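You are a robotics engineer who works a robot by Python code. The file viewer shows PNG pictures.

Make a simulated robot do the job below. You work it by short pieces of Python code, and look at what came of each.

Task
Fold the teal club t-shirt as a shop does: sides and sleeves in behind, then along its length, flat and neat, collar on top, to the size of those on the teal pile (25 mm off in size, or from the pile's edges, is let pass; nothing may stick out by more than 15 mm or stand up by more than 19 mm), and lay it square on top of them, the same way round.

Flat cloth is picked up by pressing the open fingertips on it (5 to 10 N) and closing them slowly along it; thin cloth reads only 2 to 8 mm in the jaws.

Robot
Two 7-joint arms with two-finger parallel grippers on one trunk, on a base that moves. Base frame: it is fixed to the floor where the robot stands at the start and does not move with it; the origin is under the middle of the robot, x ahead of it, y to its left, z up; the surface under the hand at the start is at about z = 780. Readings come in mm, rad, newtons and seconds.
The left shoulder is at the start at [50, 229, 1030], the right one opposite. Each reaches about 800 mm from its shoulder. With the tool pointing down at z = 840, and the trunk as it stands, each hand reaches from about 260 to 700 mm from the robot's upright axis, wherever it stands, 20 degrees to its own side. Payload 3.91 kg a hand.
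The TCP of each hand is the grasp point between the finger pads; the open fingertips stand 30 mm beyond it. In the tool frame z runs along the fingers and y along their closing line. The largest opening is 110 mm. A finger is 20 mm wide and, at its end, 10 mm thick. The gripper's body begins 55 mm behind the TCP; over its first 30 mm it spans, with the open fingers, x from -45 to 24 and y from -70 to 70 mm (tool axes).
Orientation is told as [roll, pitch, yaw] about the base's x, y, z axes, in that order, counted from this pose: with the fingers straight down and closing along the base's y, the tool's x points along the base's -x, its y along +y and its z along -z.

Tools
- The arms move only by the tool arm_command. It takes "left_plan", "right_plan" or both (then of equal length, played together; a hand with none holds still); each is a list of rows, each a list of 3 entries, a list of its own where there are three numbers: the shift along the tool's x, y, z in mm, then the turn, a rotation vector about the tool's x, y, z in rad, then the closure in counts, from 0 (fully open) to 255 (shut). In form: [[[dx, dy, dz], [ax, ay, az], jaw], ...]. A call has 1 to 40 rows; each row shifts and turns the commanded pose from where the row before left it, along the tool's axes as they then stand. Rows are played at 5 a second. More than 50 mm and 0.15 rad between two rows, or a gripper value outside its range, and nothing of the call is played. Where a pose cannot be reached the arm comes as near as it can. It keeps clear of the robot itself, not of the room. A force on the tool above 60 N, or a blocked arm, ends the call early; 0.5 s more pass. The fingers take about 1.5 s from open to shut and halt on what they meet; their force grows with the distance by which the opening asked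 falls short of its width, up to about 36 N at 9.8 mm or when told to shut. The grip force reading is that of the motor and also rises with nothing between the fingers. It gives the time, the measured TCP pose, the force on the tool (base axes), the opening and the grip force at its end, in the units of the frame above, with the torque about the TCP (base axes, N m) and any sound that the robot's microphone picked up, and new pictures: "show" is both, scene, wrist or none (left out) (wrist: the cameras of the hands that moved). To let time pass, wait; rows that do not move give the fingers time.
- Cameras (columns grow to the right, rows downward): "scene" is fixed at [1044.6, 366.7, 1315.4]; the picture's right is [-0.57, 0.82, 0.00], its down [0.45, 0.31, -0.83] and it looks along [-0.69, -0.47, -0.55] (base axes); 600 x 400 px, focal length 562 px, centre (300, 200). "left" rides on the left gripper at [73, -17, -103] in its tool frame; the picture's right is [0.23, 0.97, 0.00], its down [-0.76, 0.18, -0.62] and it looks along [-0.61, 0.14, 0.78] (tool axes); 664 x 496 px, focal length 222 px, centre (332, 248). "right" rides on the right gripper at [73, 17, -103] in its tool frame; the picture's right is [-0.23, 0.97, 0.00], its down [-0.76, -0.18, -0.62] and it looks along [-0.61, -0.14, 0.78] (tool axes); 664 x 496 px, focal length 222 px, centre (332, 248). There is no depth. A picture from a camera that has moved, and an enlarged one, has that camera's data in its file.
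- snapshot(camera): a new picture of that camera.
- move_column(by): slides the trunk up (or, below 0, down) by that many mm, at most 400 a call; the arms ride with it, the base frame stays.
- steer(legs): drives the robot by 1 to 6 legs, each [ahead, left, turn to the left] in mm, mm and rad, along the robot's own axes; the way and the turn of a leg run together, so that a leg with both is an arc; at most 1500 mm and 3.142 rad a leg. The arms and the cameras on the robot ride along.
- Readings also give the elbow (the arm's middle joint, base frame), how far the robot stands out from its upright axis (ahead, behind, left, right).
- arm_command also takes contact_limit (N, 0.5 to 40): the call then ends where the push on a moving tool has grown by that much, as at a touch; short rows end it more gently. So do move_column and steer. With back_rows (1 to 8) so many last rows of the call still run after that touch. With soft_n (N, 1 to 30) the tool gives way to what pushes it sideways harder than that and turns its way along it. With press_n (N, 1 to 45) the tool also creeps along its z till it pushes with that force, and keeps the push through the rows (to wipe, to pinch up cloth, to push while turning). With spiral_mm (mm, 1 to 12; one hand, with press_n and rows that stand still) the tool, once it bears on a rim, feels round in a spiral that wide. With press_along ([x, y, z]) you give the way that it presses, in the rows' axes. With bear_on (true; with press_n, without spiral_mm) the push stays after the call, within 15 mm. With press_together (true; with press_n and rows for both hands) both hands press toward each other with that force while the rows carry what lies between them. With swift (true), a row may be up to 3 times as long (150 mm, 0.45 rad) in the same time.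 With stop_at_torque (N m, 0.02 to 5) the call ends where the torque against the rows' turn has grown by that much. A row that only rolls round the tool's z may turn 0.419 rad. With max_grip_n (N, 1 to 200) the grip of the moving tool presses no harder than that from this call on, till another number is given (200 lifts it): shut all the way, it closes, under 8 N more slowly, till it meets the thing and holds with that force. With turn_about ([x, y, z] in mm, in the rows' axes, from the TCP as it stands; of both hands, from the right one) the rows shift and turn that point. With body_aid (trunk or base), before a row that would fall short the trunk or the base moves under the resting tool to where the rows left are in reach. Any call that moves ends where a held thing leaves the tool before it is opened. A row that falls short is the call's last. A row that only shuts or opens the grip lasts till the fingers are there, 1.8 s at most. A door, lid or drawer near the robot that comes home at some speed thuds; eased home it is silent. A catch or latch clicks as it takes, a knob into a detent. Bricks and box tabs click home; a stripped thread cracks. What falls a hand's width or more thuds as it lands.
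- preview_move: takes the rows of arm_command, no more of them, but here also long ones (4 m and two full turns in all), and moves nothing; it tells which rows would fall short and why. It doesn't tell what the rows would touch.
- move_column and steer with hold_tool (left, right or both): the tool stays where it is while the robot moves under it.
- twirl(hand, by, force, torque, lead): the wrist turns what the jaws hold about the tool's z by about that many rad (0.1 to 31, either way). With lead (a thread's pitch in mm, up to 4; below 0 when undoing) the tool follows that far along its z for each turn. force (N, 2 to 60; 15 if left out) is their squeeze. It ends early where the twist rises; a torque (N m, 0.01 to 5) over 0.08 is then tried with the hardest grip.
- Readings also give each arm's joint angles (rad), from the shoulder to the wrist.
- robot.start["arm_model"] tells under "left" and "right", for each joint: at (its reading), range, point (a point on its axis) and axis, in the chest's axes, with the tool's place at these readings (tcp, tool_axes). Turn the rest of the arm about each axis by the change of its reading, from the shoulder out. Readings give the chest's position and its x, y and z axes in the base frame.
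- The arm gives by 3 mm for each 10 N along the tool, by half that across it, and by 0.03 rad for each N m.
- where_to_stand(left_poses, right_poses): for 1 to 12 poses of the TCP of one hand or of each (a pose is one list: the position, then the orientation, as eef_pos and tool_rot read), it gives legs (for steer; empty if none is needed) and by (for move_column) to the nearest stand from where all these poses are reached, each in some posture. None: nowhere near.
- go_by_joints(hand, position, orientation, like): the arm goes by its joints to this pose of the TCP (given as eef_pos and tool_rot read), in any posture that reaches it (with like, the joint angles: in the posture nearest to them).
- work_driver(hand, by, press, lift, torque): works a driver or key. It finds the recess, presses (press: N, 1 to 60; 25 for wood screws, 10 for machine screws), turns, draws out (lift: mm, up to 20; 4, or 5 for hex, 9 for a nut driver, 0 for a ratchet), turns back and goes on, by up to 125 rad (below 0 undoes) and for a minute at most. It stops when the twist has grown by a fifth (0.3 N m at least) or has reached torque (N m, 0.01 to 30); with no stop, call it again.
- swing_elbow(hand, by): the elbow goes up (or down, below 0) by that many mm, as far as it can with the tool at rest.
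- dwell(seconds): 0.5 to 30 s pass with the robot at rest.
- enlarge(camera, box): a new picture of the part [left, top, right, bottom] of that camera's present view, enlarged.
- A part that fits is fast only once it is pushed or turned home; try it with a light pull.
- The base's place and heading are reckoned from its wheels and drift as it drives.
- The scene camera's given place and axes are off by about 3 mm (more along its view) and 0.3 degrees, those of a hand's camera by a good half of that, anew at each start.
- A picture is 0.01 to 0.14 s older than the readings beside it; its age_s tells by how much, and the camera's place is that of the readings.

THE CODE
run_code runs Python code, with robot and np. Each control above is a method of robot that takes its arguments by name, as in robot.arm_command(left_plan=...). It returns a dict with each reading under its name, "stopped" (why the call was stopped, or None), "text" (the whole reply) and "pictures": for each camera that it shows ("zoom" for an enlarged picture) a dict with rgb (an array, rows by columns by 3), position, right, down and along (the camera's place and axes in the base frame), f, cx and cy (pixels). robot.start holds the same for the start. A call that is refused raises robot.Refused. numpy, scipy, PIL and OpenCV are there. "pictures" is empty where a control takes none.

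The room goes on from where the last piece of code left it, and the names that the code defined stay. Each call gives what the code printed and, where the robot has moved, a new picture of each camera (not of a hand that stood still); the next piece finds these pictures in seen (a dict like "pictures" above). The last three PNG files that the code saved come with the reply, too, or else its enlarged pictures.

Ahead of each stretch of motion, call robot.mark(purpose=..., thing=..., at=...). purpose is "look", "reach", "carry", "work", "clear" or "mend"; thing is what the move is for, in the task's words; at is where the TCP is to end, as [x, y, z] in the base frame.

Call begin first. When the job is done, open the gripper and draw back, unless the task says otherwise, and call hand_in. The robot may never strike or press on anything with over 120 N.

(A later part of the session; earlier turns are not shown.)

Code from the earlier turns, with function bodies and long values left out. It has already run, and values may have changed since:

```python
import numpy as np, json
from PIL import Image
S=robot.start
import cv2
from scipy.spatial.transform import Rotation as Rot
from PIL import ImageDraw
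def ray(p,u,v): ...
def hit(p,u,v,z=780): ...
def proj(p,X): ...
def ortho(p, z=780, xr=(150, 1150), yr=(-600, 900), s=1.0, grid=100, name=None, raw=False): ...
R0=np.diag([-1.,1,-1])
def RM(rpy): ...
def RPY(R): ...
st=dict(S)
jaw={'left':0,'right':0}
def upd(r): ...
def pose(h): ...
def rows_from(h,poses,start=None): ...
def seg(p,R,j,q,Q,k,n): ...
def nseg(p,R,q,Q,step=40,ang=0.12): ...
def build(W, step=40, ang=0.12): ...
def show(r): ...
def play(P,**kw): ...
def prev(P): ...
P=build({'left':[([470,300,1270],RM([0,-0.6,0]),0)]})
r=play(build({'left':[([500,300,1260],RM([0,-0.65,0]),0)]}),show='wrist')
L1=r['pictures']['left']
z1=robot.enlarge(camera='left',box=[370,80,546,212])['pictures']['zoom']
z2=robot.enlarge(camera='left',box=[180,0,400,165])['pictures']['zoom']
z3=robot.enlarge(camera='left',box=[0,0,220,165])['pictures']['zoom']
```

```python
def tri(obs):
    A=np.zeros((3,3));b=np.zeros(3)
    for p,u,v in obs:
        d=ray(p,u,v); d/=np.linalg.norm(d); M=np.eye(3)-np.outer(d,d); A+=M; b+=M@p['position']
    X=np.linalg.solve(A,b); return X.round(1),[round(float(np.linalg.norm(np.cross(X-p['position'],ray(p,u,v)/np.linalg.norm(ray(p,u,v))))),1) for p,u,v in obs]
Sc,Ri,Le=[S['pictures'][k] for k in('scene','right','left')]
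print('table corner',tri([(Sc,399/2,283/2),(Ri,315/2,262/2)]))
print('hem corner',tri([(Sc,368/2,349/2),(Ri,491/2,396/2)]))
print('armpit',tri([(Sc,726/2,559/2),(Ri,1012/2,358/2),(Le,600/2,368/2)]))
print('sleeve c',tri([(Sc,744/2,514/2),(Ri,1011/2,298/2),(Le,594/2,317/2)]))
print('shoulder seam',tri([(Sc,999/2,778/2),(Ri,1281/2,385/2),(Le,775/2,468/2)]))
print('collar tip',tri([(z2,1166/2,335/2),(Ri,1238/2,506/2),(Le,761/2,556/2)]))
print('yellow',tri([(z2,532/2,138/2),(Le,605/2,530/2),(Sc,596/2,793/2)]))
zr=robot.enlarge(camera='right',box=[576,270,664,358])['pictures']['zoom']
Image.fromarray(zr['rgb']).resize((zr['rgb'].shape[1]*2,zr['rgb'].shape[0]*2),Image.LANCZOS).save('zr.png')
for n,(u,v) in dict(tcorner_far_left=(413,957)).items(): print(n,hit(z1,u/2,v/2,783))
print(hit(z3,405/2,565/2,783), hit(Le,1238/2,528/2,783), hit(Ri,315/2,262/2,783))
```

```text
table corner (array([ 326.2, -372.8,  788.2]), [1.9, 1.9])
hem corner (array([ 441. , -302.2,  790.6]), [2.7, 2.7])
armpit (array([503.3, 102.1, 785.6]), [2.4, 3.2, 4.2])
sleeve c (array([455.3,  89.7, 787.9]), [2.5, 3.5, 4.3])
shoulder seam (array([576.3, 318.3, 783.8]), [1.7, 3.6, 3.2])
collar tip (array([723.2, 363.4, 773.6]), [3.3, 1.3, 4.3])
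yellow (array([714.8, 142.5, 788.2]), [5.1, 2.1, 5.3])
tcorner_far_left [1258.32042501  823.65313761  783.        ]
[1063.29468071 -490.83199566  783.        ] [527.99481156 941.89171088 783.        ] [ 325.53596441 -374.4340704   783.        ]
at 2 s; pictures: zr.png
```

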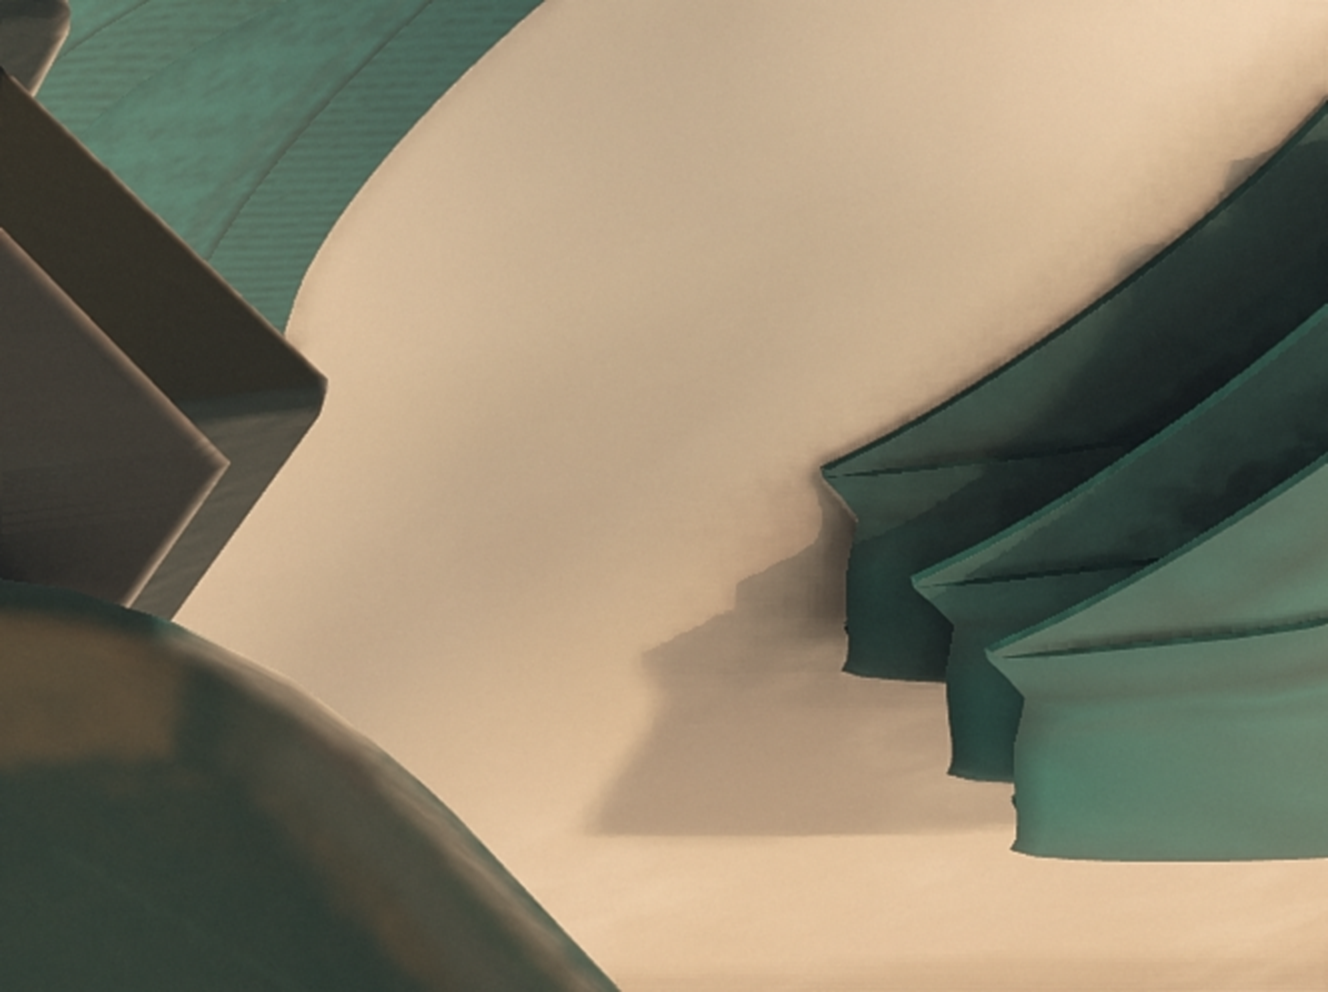

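```python
print('top collar tip',tri([(zr,987/2,653/2),(z1,71/2,553/2)]))
print('top far shoulder',tri([(zr,1012/2,850/2),(z1,67/2,684/2)]))
print('mid collar tip',tri([(zr,912/2,579/2),(z1,83/2,529/2)]))
print('bot collar tip',tri([(zr,822/2,468/2),(z1,85/2,460/2)]))
th=-np.arctan2(528-325.5,941.9+374.4); print(th)
O=np.array([325.5,-374.4])
def T(P):
    d=np.asarray(P)[:2]-O; c,s=np.cos(th),np.sin(th); return np.array([c*d[0]+s*d[1],-s*d[0]+c*d[1]]).round(1)
for zz in(815,825,835):
  print(zz,{n:T(hit(z1,u/2,v/2,zz)) for n,(u,v) in dict(nearsh=(527,217),nearfold=(1233,552),farfold=(597,872),farsh=(67,684),fartip=(71,553),neartip=(292,292)).items()})
print('shirt')
for n,(p,u,v) in dict(nhem=(Ri,491,396),narm=(Ri,1012,358),nslv1=(Ri,1011,298),nslv2=(Ri,1290,133),nsh=(Ri,1281,385),ntip=(Ri,1238,506),ntip2=(z2,1166,335),ftip=(z2,996,675),fsh=(z2,803,821),fslv2=(z2,556,939),fslv1=(z2,320,768),farm=(z2,354,717),fhem=(z3,393,347),neck=(z2,800,450),txt=(z2,205,390),tfl=(z1,413,957),tfr=(z3,405,565)).items(): print(n,T(hit(p,u/2,v/2,785)))
```

```text
top collar tip (array([959.9, 476.2, 807.4]), [1.3, 1.3])
top far shoulder (array([1026.9,  503. ,  820.3]), [0.7, 0.7])
mid collar tip (array([966.2, 483.3, 787.3]), [0.2, 0.2])
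bot collar tip (array([950. , 475.6, 767.6]), [0.5, 0.5])
-0.15264361962259426
815 {'nearsh': array([287. , 976.6]), 'nearfold': array([ 284.2, 1298.8]), 'farfold': array([ 566.3, 1293.6]), 'farsh': array([565.5, 977.2]), 'fartip': array([487.6, 932.8]), 'neartip': array([341.9, 930.8])}
825 {'nearsh': array([280.1, 970. ]), 'nearfold': array([ 277.4, 1285.6]), 'farfold': array([ 553.7, 1280.5]), 'farsh': array([552.9, 970.7]), 'fartip': array([476.6, 927.2]), 'neartip': array([333.9, 925.2])}
835 {'nearsh': array([273.2, 963.5]), 'nearfold': array([ 270.6, 1272.4]), 'farfold': array([ 541.1, 1267.4]), 'farsh': array([540.3, 964.1]), 'fartip': array([465.6, 921.5]), 'neartip': array([325.9, 919.6])}
shirt
nhem [103.7  88.9]
narm [102.6 494.3]
nslv1 [ 58.2 476.2]
nslv2 [-22.4 600.5]
nsh [140.9 714.9]
ntip [268.7 769.3]
ntip2 [270.1 787. ]
ftip [423.3 786.5]
fsh [552.4 729. ]
fslv2 [723.5 613.1]
fslv1 [640.6 481.5]
farm [593.4 501.6]
fhem [593.3  87. ]
neck [363.6 679. ]
txt [442.8 454.7]
tfl [ 736.8 1323.4]
tfr [ 7.439e+02 -3.000e-01]
at 2 s; pictures: none, as the robot has not moved
```

```python
print('robot',T([0,0]))
print('legs',T(hit(Ri,583/2,212/2,0)),T(hit(Le,445/2,115/2,0)),T(hit(Ri,1182/2,160/2,0)),T(hit(Le,915/2,345/2,0)))
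print('wheels',hit(Ri,630/2,35/2,60),hit(Le,705/2,45/2,60))
print('sofa',[T(hit(Le,u/2,v/2,0)) for u,v in((1000,385),(1320,40),(1050,410))])
zs=robot.enlarge(camera='scene',box=[320,0,600,300])['pictures']['zoom']
I=Image.fromarray(zs['rgb']).resize((zs['rgb'].shape[1]*2,zs['rgb'].shape[0]*2),Image.LANCZOS); D=ImageDraw.Draw(I)
for z in range(300,1101,100):
    u,v,_=proj(zs,[0,0,z]); D.ellipse([2*u-3,2*v-3,2*u+3,2*v+3],fill='red'); D.text((2*u+5,2*v),str(z),fill='red')
for y in(-110,110):
  for z in(500,600,700):
    pts=[tuple(2*np.array(proj(zs,[x,y,z])[:2])) for x in(0,100,200,300)]; D.line(pts,fill='yellow')
    for q in pts: D.ellipse([q[0]-2,q[1]-2,q[0]+2,q[1]+2],fill='blue')
    D.text(pts[-1],f'{y},{z}',fill='blue')
I.save('zs.png')
ortho(Le,z=0,xr=(-200,1800),yr=(-600,2400),s=0.4,grid=200,name='floor.png')
```

```text
robot [-378.6  320.6]
legs [49.5 58.7] [44.8 56.5] [  52.2 1271. ] [  58.3 1292.3]
wheels [ 160.72744731 -153.58095301   60.        ] [163.78344258 166.76895334  60.        ]
sofa [array([  58. , 1601.7]), array([-700.2, 1599.3]), array([  61.3, 1805.7])]
at 2 s; pictures: zs.png, floor.png
```

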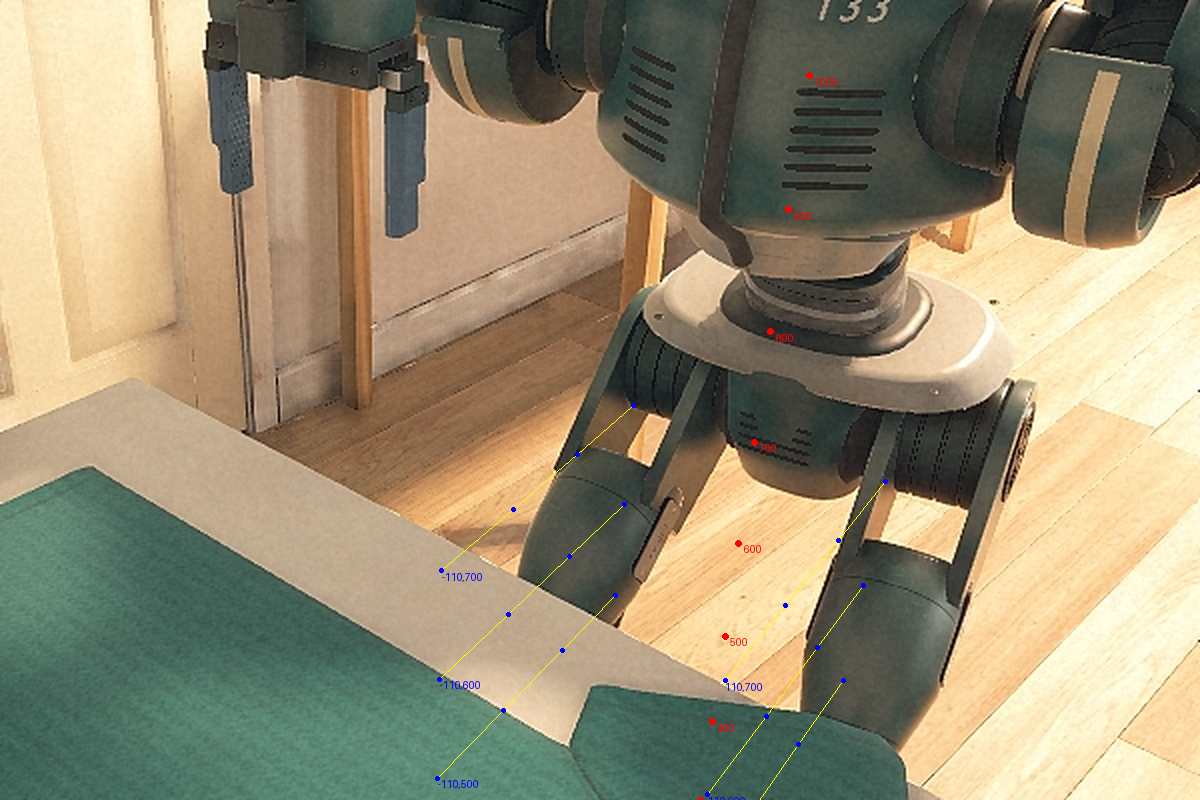

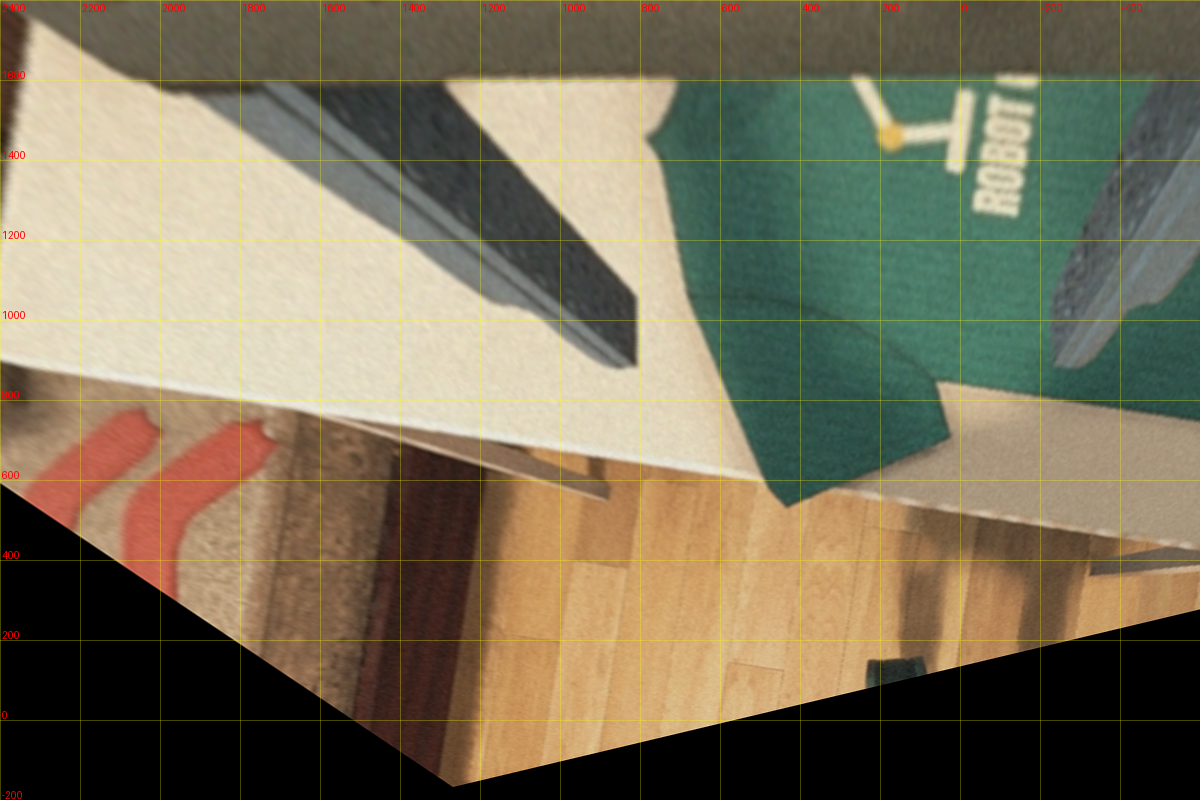

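```python
eu=np.array([np.cos(th),np.sin(th),0]); ev=np.array([-np.sin(th),np.cos(th),0]); ez=np.array([0,0,1.])
def B(u,v,z): return np.array([O[0],O[1],0])+u*eu+v*ev+z*ez
def RT(roll=0,pitch=0,yaw=0):
    # yaw first (about the fingers), then tilts about the table's axes u (roll) and v (pitch)
    return Rot.from_rotvec(eu*roll).as_matrix()@Rot.from_rotvec(ev*pitch).as_matrix()@Rot.from_rotvec(ez*(th+yaw)).as_matrix()@R0
def leg_to(u,v,hd):
    x,y,h=st['robot x, y, heading']; d=B(u,v,0)[:2]-[x,y]; t=hd-h; a=-(h+t/2)
    k=1 if abs(t)<1e-6 else (t/2)/np.sin(t/2)
    return [float(k*(np.cos(a)*d[0]-np.sin(a)*d[1])),float(k*(np.sin(a)*d[0]+np.cos(a)*d[1])),float(t)]
def orthoT(p,z=785,ur=(-100,800),vr=(-50,1400),s=1.0,grid=50,name=None,raw=False):
    us=np.arange(ur[1],ur[0],-1/s); vs=np.arange(vr[1],vr[0],-1/s)
    V,U=np.meshgrid(vs,us); P=np.array([O[0],O[1],z])+U[...,None]*eu+V[...,None]*ev
    u,v,a=proj(p,P); u[a<=1]=-9; v[a<=1]=-9
    im=cv2.remap(p['rgb'],(u-0.5).astype('f'),(v-0.5).astype('f'),cv2.INTER_CUBIC)
    if raw: return im
    I=Image.fromarray(im); D=ImageDraw.Draw(I,'RGBA')
    for x in range(int(np.ceil(ur[0]/grid))*grid,int(ur[1])+1,grid):
        r=(ur[1]-x)*s; D.line([(0,r),(I.width,r)],fill=(255,255,0,90 if x%100==0 else 35)); D.text((2,r-11),str(x),fill=(255,0,0,255))
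    for y in range(int(np.ceil(vr[0]/grid))*grid,int(vr[1])+1,grid):
        c=(vr[1]-y)*s; D.line([(c,0),(c,I.height)],fill=(255,255,0,90 if y%100==0 else 35)); D.text((c+2,2),str(y),fill=(255,0,0,255))
    if name: I.save(name)
    return I
lg=leg_to(-230,415,th); print(lg)
robot.mark(purpose="reach",thing="teal club t-shirt",at=B(209,715,900).tolist())
r=upd(robot.steer(legs=[lg])); print(r['text'])
```

```text
[154.3315672324184, 82.44316522823017, -0.15364361962259426]
clock: 3.6
left_eef_pos: [696.1, 292.7, 1259.9]
left_tool_rot: [0.003, -0.646, -0.15]
left_wrist_force: [-0.4, -1.0, -0.9]
left_torque: [0.12, -0.12, 0.06]
left_grip_width: 110.0
left_finger_force: 0.1
left_joint angles: [2.623, 0.738, -1.916, 1.278, -1.271, 1.599, -2.651]
left_elbow: [394.1, 463.0, 1236.0]
right_eef_pos: [522.3, -133.0, 1012.5]
right_tool_rot: [0.002, 0.011, -0.147]
right_wrist_force: [0.0, 0.1, 0.0]
right_torque: [-0.02, 0.0, 0.01]
right_grip_width: 110.0
right_finger_force: 0.1
right_joint angles: [2.093, 0.707, -1.637, 1.878, -1.1, 1.712, -1.951]
right_elbow: [358.9, -380.1, 1152.0]
trunk travel left (down, up): [-250.0, 253.0]
robot x, y, heading: [157.3, 73.2, -0.151]
stands out: [530.0, 300.0, 490.0, 480.0]
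chest position: [157.3, 69.9, 1029.5]
chest axes: [[0.989, -0.1482, -0.0003], [0.1482, 0.989, -0.0002], [0.0004, 0.0001, 1.0]]
at 4 s; pictures: scene, right, left
```

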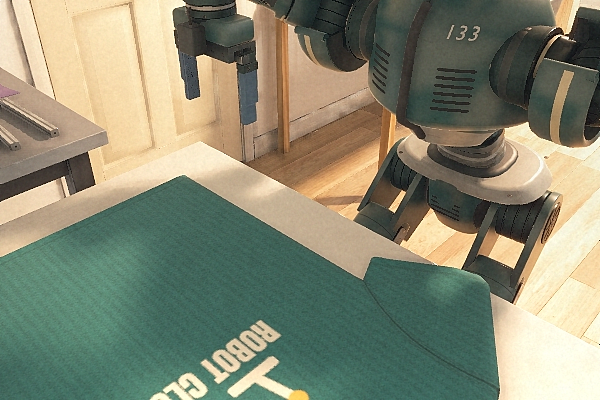

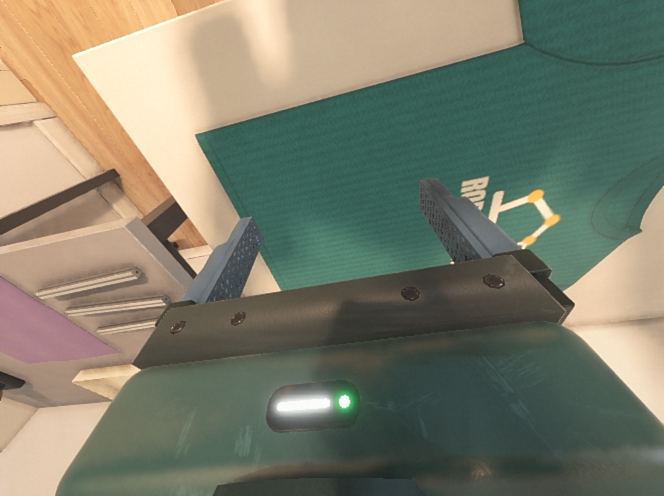

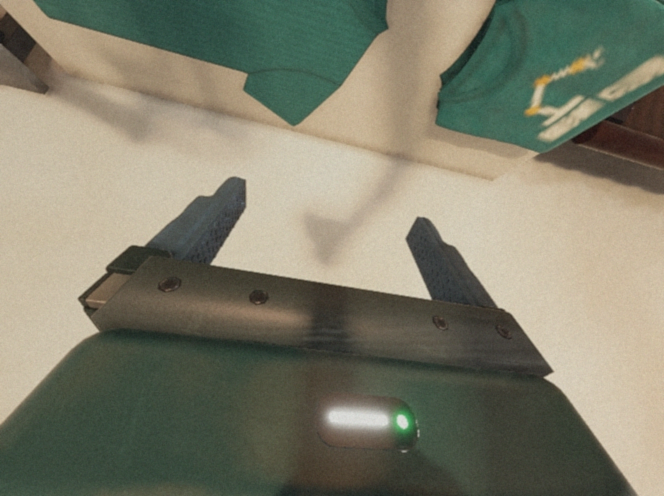

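```python
L2=seen['left']; R2=seen['right']
z4=robot.enlarge(camera='left',box=[420,0,664,182])['pictures']['zoom']
Image.fromarray(z4['rgb']).resize((1328,992),Image.LANCZOS).save('z4.png')
orthoT(R2,ur=(-50,600),vr=(-50,850),s=1.4,name='oR.png')
orthoT(Sc,ur=(-50,600),vr=(-50,850),s=1.4,name='oS.png')
J=lambda w:255*(1-w/110)
W={'left':[(B(209,715,900),RT(yaw=np.pi/2),J(50))],'right':[(B(209,112,900),RT(yaw=-np.pi/2),J(50))]}
prev(build(W))
```

```text
every row is in reach
at 4 s; pictures: scene, z4.png, oR.png, oS.png
```

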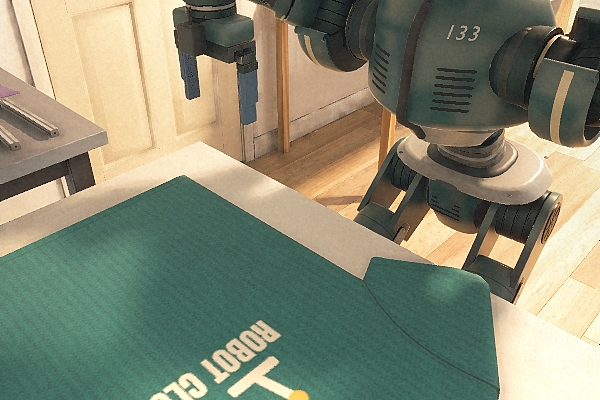

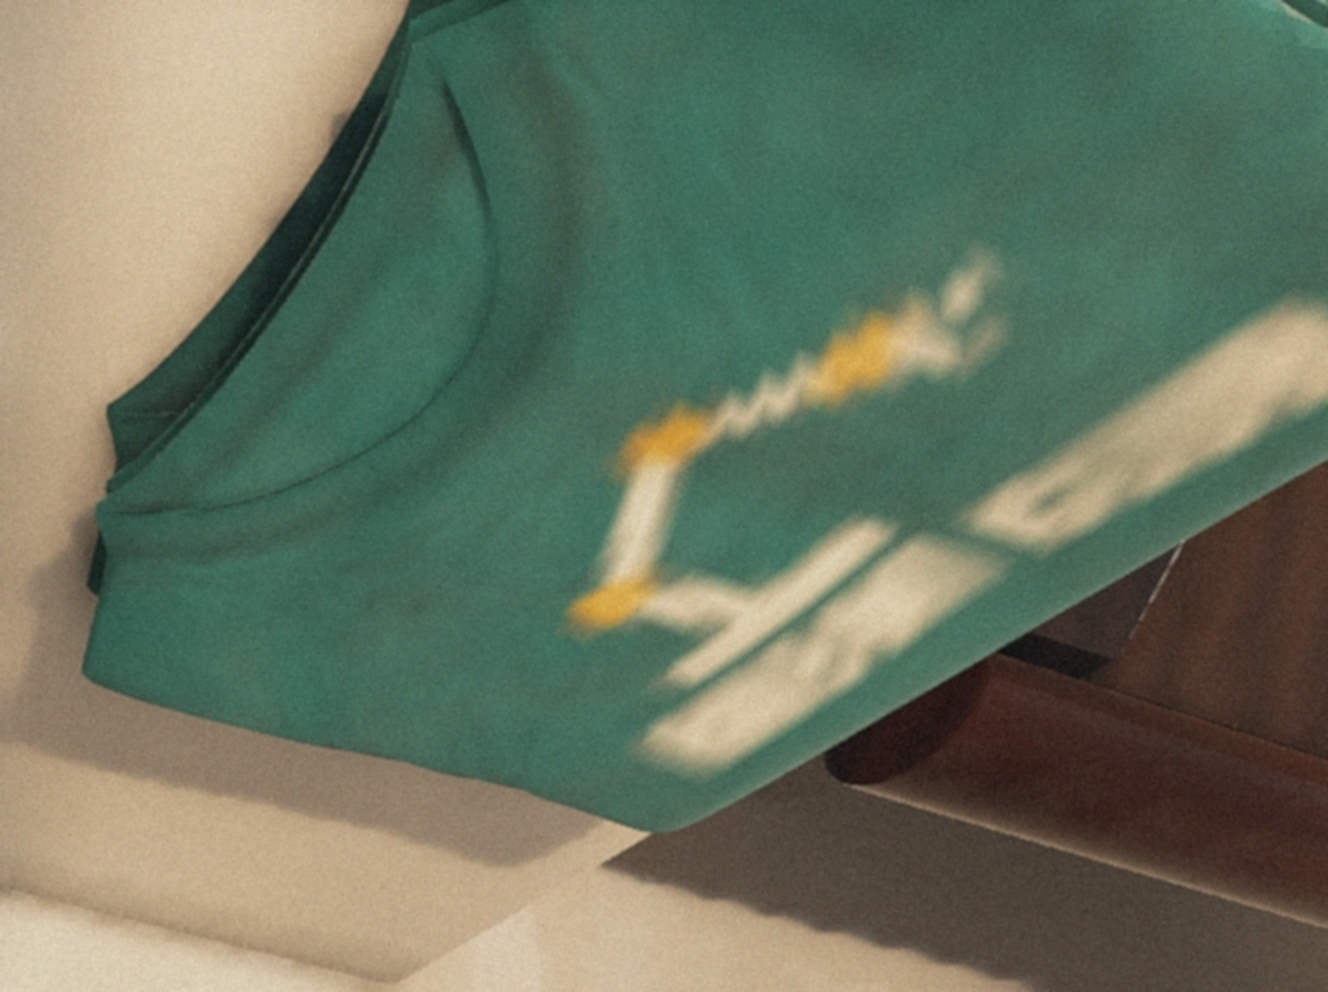

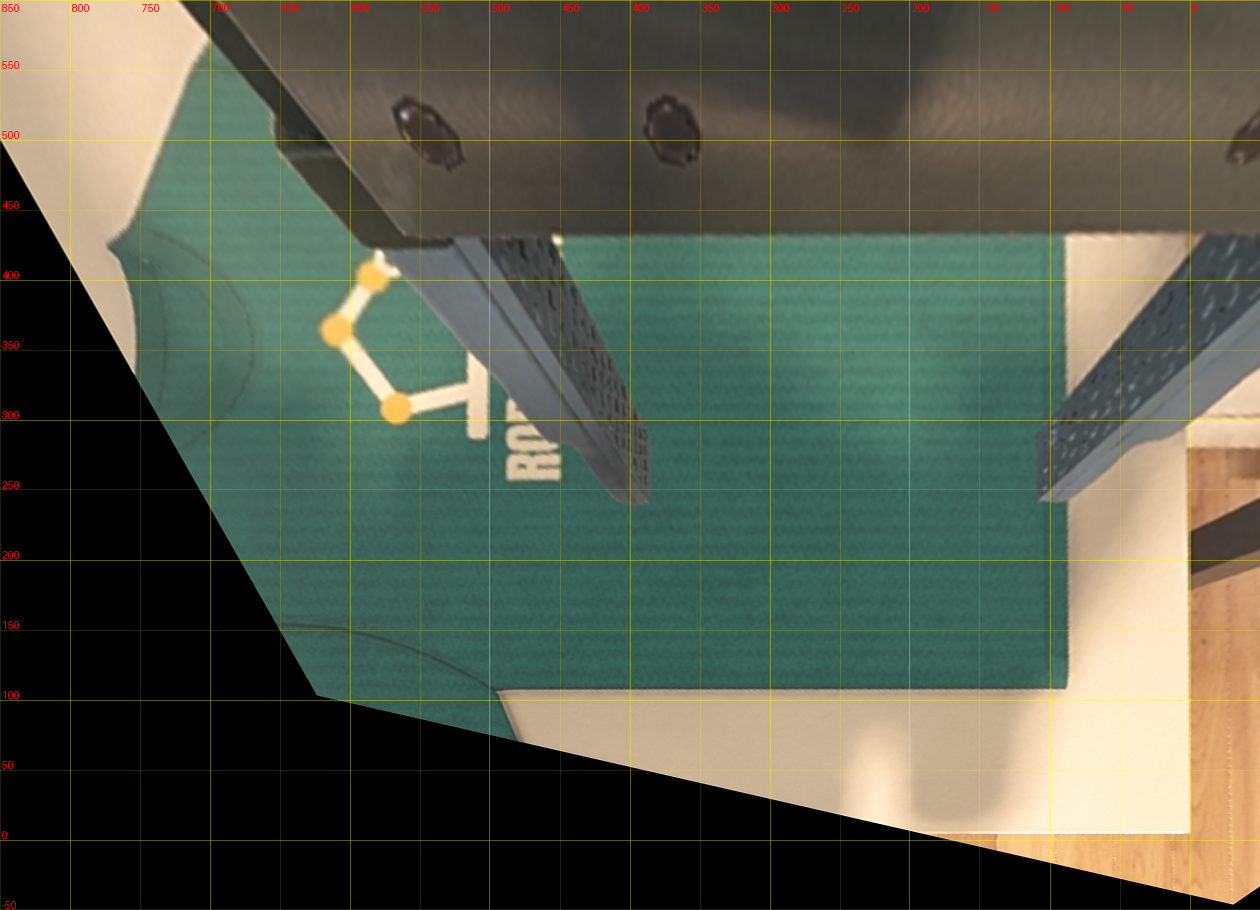

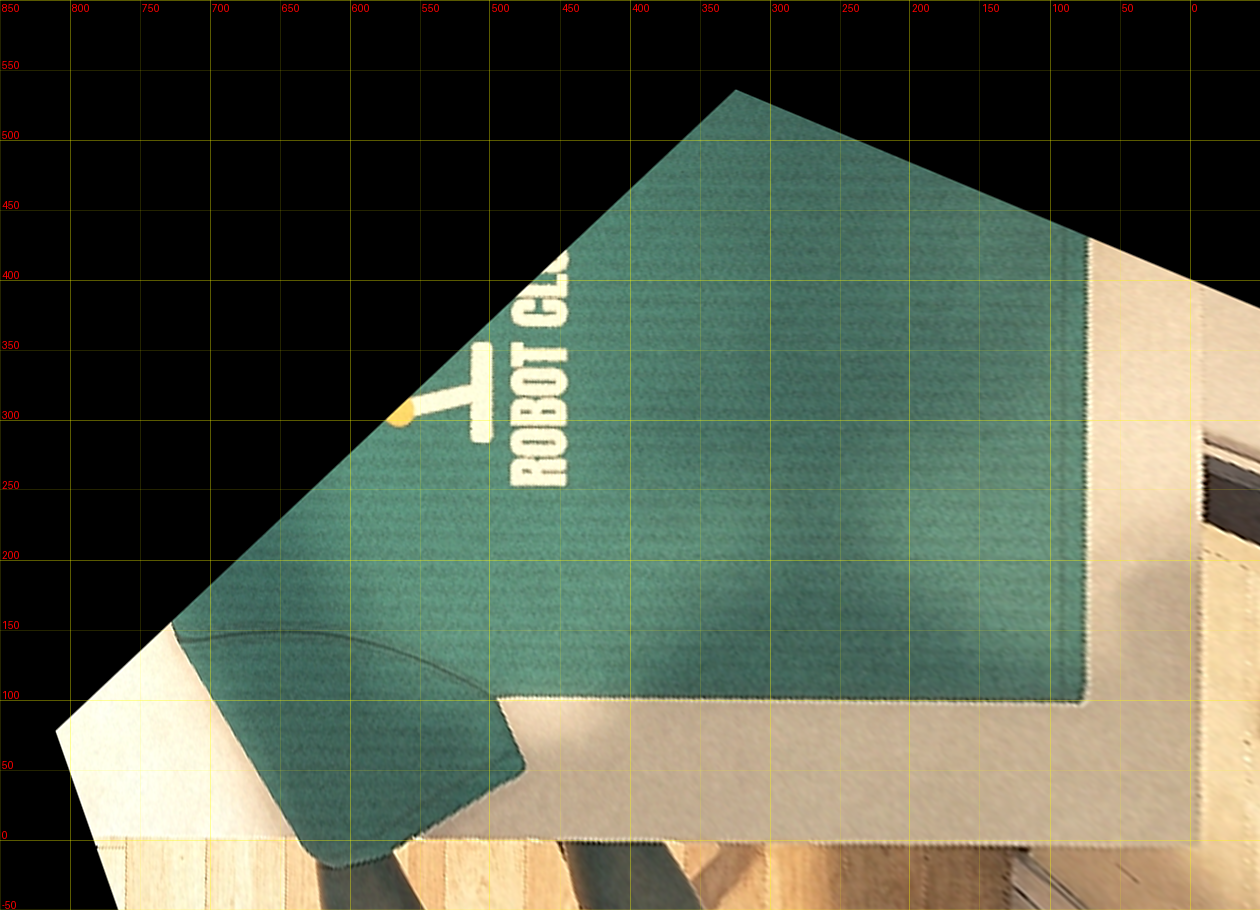

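```python
for n,a,b in(('tip',(71,553),(98,502)),('farsh',(67,684),(82,672)),('y1',(518,696),(607,606)),('y2',(533,586),(665,442)),('tbl',(413,957),(395,985))):
    X,e=tri([(z1,a[0]/2,a[1]/2),(z4,b[0]/2,b[1]/2)]); print(n,T(X),X[2],e)
robot.mark(purpose="reach",thing="teal club t-shirt, near fold line",at=B(212,715,815).tolist())
W={'left':[(B(212,715,870),RT(yaw=np.pi/2),J(50))],'right':[(B(212,112,870),RT(yaw=-np.pi/2),J(50))]}
r=play(build(W),show='both')
orthoT(r['pictures']['left'],ur=(50,400),vr=(550,850),s=2.5,name='oL.png')
orthoT(r['pictures']['right'],ur=(50,400),vr=(-20,280),s=2.5,name='oR.png')
```

```text
tip [483.9 931.8] 818.5 [0.9, 0.9]
farsh [548.3 969.3] 829.0 [1.1, 1.1]
y1 [ 454.3 1135. ] 832.8 [0.7, 0.7]
y2 [ 399.2 1090.1] 832.4 [1.4, 1.4]
tbl [ 739.9 1327.8] 784.5 [2.4, 2.4]
stopped None t 7.0
left [643.0, 300.2, 870.3] [0.0, -0.002, 1.422] F [0.3, -0.1, 0.1] w 50.0 gf 0.1 elb [438.2, 512.1, 1119.2]
right [552.5, -296.2, 870.0] [0.0, -0.001, -1.722] F [0.2, 0.1, 0.3] w 50.4 gf 0.2 elb [292.9, -445.0, 1084.0]
at 7 s; pictures: scene, right, left, oL.png, oR.png
```

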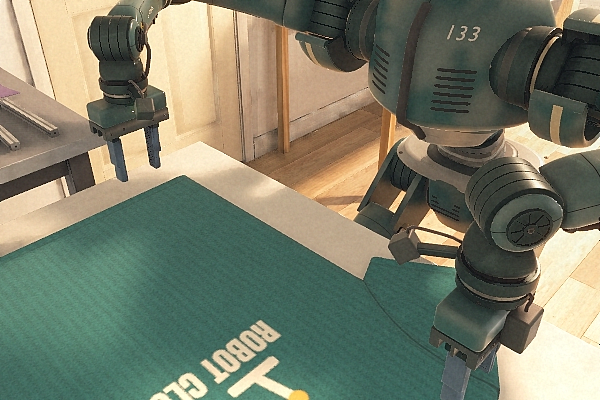

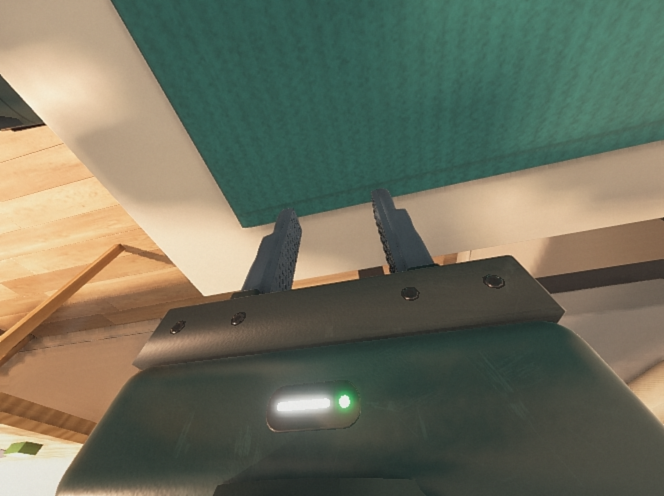

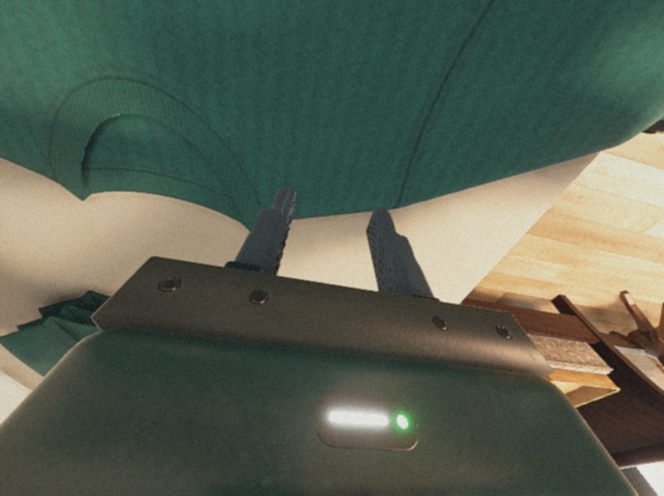

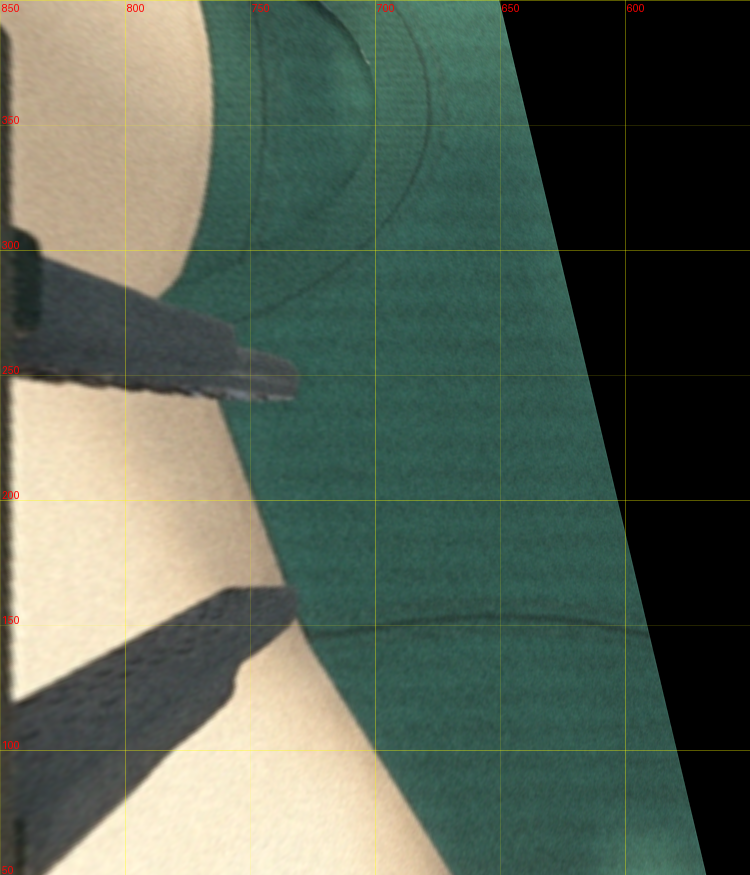

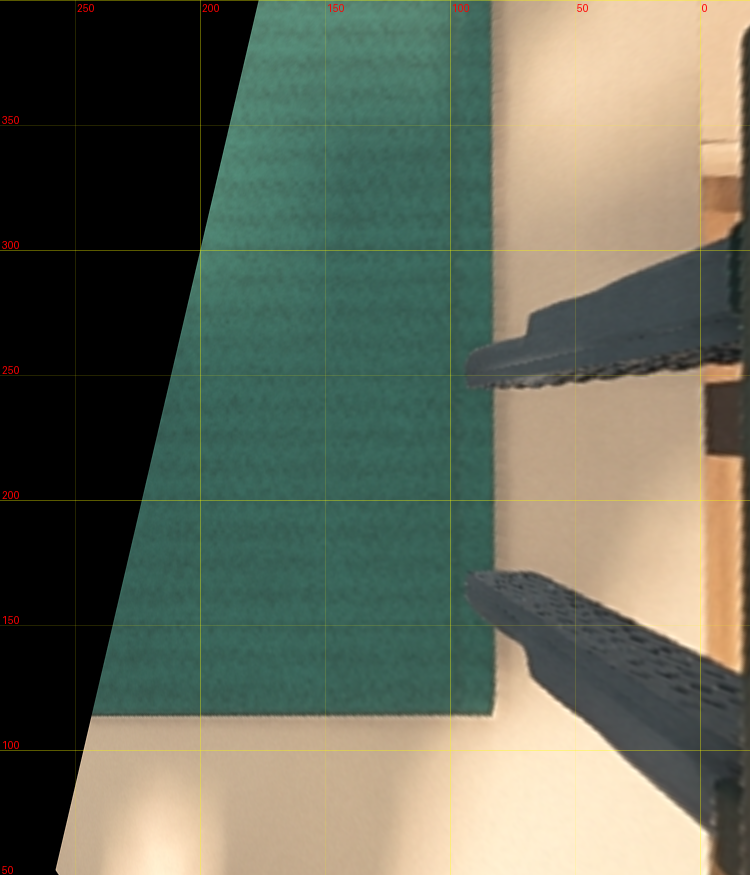

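```python
RL,RR=RT(yaw=np.pi/2),RT(yaw=-np.pi/2)
W={'left':[(B(217,724,826),RL,J(50))],'right':[(B(220,107,826),RR,J(50))]}
r=play(build(W,step=25))
def still(h,js): return [[[0,0,0],[0,0,0],int(round(j))] for j in js]
r=upd(robot.arm_command(left_plan=still('left',[J(50)]*4),right_plan=still('right',[J(50)]*4),press_n=7,show='both')); print(r['text'])
```

```text
stopped None t 7.8
left [650.9, 308.5, 825.8] [-0.002, 0.002, 1.412] F [-0.2, 0.2, 0.0] w 50.0 gf 0.0 elb [445.0, 515.1, 1092.1]
right [559.6, -301.1, 825.7] [-0.002, -0.002, -1.721] F [0.0, 0.4, 0.2] w 50.4 gf 0.1 elb [301.0, -444.0, 1070.0]
clock: 9.1
left_eef_pos: [651.0, 307.9, 814.1]
left_tool_rot: [-0.002, 0.002, 1.412]
left_wrist_force: [-0.1, -0.1, -0.1]
left_mean force: [0.06, -0.1, -0.07]
left_torque: [0.01, 0.0, 0.0]
left_grip_width: 50.0
left_finger_force: 0.1
left_joint angles: [1.963, 1.004, -2.164, 1.799, -1.421, 1.274, -0.869]
left_elbow: [448.2, 514.0, 1087.9]
right_eef_pos: [559.5, -301.5, 815.1]
right_tool_rot: [0.0, -0.002, -1.721]
right_wrist_force: [0.1, 0.0, 0.4]
right_mean force: [0.15, 0.24, 0.16]
right_torque: [-0.01, 0.02, 0.0]
right_grip_width: 50.4
right_finger_force: 0.1
right_joint angles: [1.833, 1.038, -1.986, 1.799, -1.484, 1.361, -0.846]
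right_elbow: [302.1, -444.1, 1065.9]
left joints allow a turn about the tool's z of: [2.094, -3.84]
right joints allow a turn about the tool's z of: [3.84, -2.094]
trunk travel left (down, up): [-250.0, 253.0]
robot x, y, heading: [157.8, 73.5, -0.151]
stands out: [510.0, 300.0, 550.0, 560.0]
chest position: [157.6, 70.1, 1029.3]
chest axes: [[0.9889, -0.1484, 0.0], [0.1484, 0.9889, 0.0], [0.0, 0.0, 1.0]]
at 9 s; pictures: scene, right, left
```

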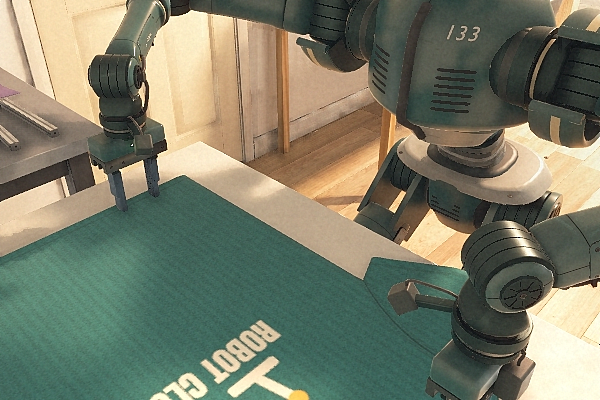

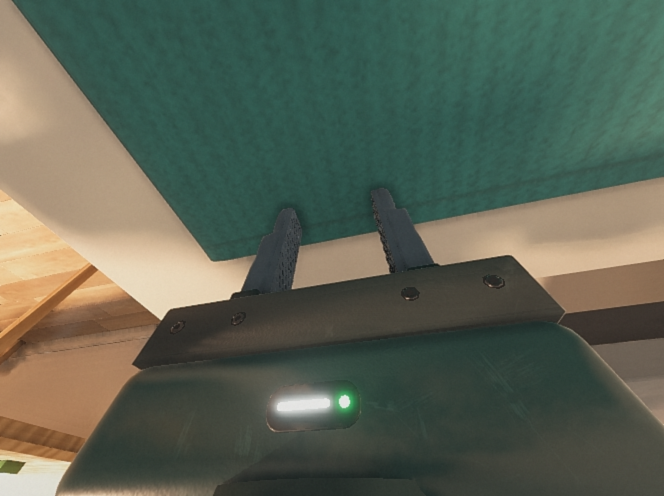

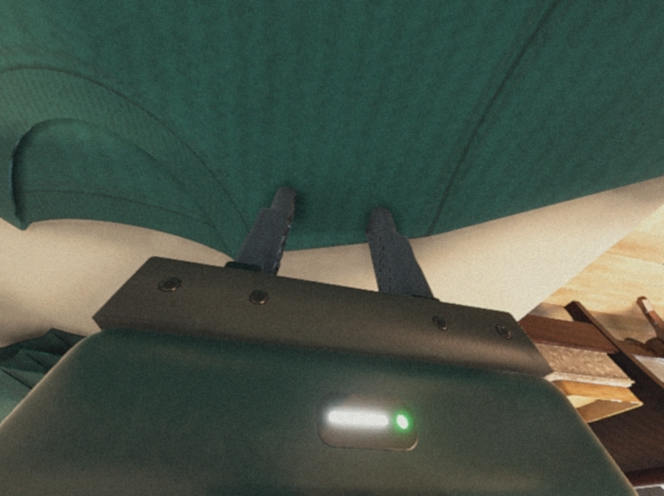

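```python
def both_still(js,**kw):
    r=upd(robot.arm_command(left_plan=still('left',js),right_plan=still('right',js),**kw)); jaw['left']=jaw['right']=js[-1]; show(r); return r
r=both_still([J(50)]*5,press_n=7)
if min(st['left_wrist_force'][2],st['right_wrist_force'][2])>4:
    robot.mark(purpose="work",thing="teal club t-shirt, pinch near fold line",at=st['left_eef_pos'])
    r=both_still([J(w) for w in(45,40,35,30,25,20,15,0,0,0)],press_n=7,show='both')
```

```text
stopped None t 10.2
left [650.9, 307.7, 812.1] [-0.002, 0.002, 1.412] F [-0.6, 0.6, 7.9] w 50.0 gf 0.0 elb [449.0, 513.1, 1087.0]
right [558.9, -301.5, 807.7] [0.0, -0.002, -1.721] F [-0.6, -0.5, 7.8] w 50.4 gf 0.1 elb [303.0, -444.1, 1064.0]
stopped None t 19.1
left [650.7, 307.4, 812.1] [0.0, 0.002, 1.41] F [-1.0, 0.9, 8.3] w 4.8 gf 6.6 elb [449.1, 513.0, 1085.9]
right [559.2, -301.1, 807.8] [0.009, 0.002, -1.721] F [1.0, 0.4, 5.7] w 4.0 gf 13.9 elb [302.1, -444.2, 1062.0]
at 19 s; pictures: scene, right, left
```

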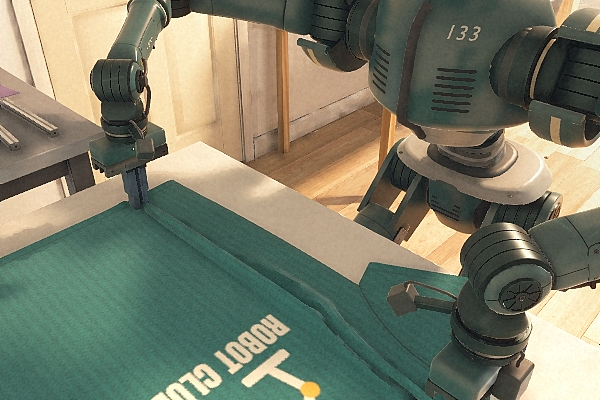

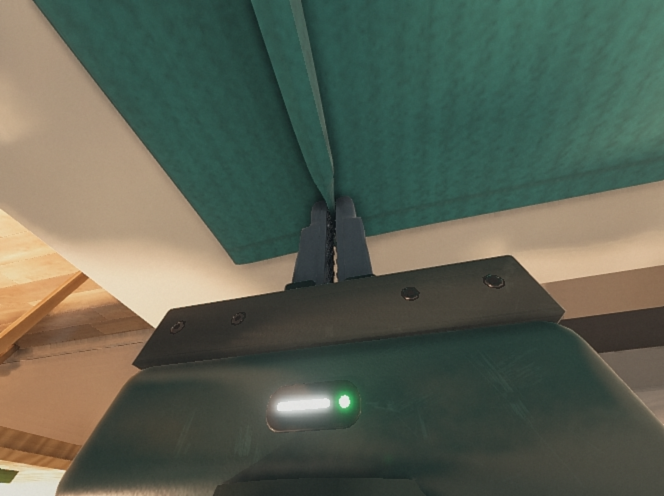

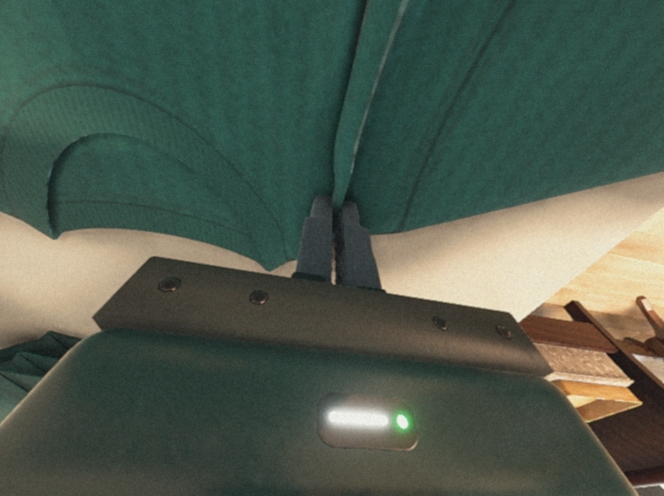

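```python
zl0,zr0=812.,808.
def two(u,h,dv=0,tilt=0,jl=255,vl=724,vr=107,du=3):
    return (B(u,vl+dv,zl0+h),RT(pitch=tilt,yaw=np.pi/2),jl),(B(u+du,vr-dv,zr0+h),RT(pitch=tilt,yaw=-np.pi/2),jl)
def W2(L): return {'left':[a for a,b in L],'right':[b for a,b in L]}
robot.mark(purpose="work",thing="teal club t-shirt, fold near side under",at=B(345,726,1057).tolist())
r=play(build(W2([two(222,30,1),two(260,120,2)]),step=20),show='both')
```

```text
stopped None t 21.4
left [692.9, 304.0, 928.1] [0.0, -0.003, 1.419] F [0.0, -1.0, -0.7] w 4.6 gf 5.9 elb [457.0, 490.1, 1127.9]
right [602.3, -311.3, 924.4] [-0.009, -0.002, -1.73] F [0.4, 1.4, -0.6] w 4.0 gf 14.0 elb [325.9, -424.1, 1103.9]
at 22 s; pictures: scene, right, left
```

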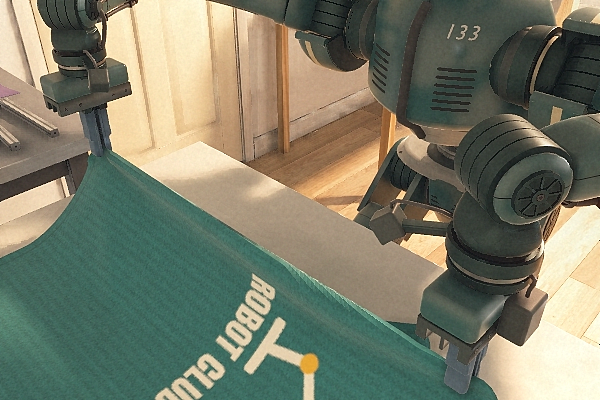

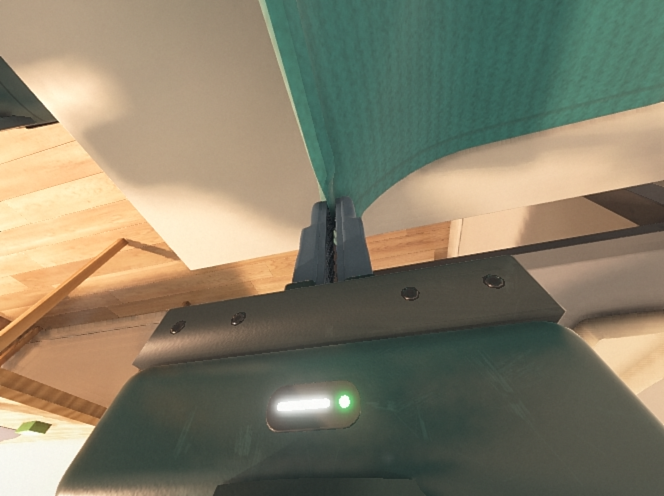

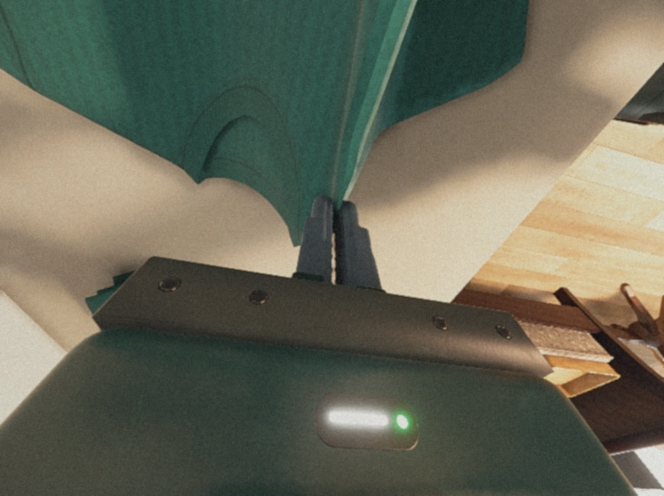

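```python
r=play(build(W2([two(350,255,3)]),step=20),show='both')
```

```text
stopped None t 24.0
left [781.8, 290.6, 1065.9] [0.002, 0.002, 1.417] F [0.0, -1.5, -0.7] w 4.6 gf 5.2 elb [507.0, 373.9, 1167.1]
right [689.9, -325.3, 1062.9] [0.005, 0.002, -1.721] F [0.3, 1.5, -0.6] w 4.0 gf 14.6 elb [405.0, -329.1, 1155.0]
at 24 s; pictures: scene, right, left
```

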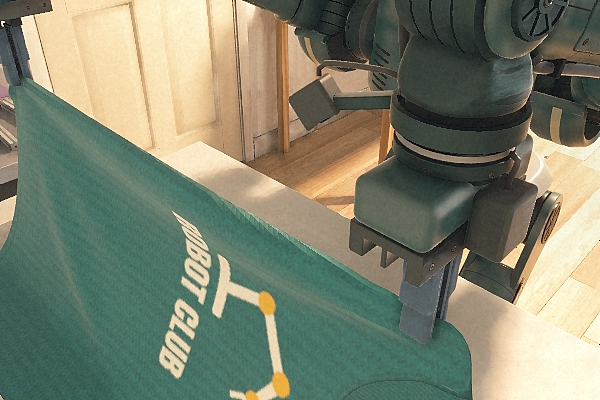

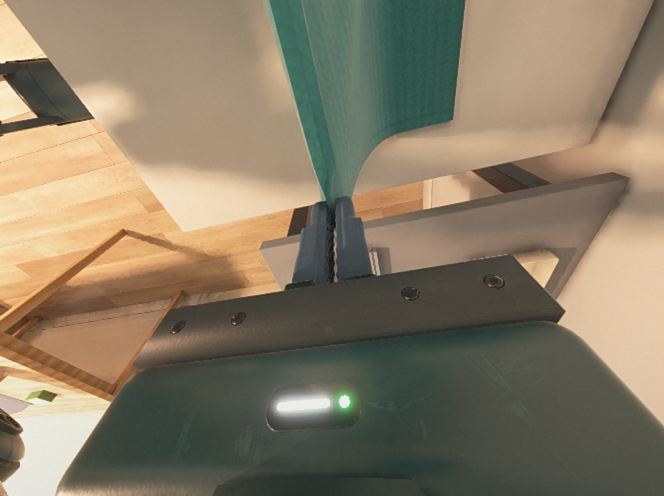

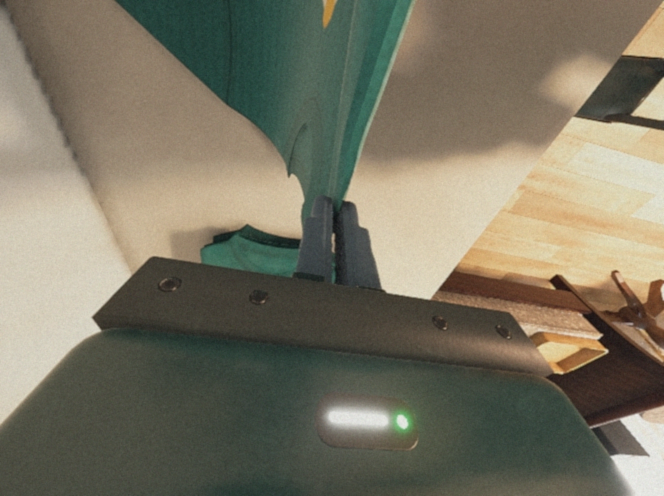

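```python
print('far hem corner',T(hit(seen['right'],454,120,781)))
def tip2(u,h,dv=3,tilt=0,jl=255,vl=724,vr=107,du=3):
    a,b=two(u,h,dv,tilt,jl,vl,vr,du)
    f=lambda w:(w[0]-30*ez-30*w[1][:,2],w[1],w[2])
    return f(a),f(b)
P=build(W2([tip2(300,215,tilt=-0.1),tip2(190,100,tilt=-0.35),tip2(130,30,tilt=-0.5),tip2(108,13,tilt=-0.5)]),step=16)
print(len(P['left'])); prev(P)
robot.mark(purpose="work",thing="teal club t-shirt, lay near side under",at=P['left'][-1][0].tolist())
r=play(P,show='both')
```

```text
far hem corner [539.3  77.3]
25
left hand would fall short: row 24, 25 (row 24: joint 4 at its end (1 is at the shoulder); short by 15.0 mm and 0.0 rad; the last pose is in reach with the trunk moved by 100.0 mm; with body_aid the robot looks for a place from which the rows are in reach)
right hand would fall short: row 24, 25 (row 24: joint 4 at its end (1 is at the shoulder); short by 14.0 mm and 0.0 rad; the last pose is in reach with the trunk moved by 100.0 mm; with body_aid the robot looks for a place from which the rows are in reach)
stopped None t 30.4
left [551.4, 327.3, 838.0] [-0.501, 0.002, 1.419] F [-0.1, -2.0, -0.4] w 4.4 gf 5.3 elb [298.9, 593.9, 1023.9]
right [458.4, -289.8, 834.5] [0.494, 0.0, -1.719] F [0.4, 1.3, 0.2] w 3.8 gf 13.7 elb [143.0, -473.1, 1026.0]
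at 30 s; pictures: scene, right, left
```

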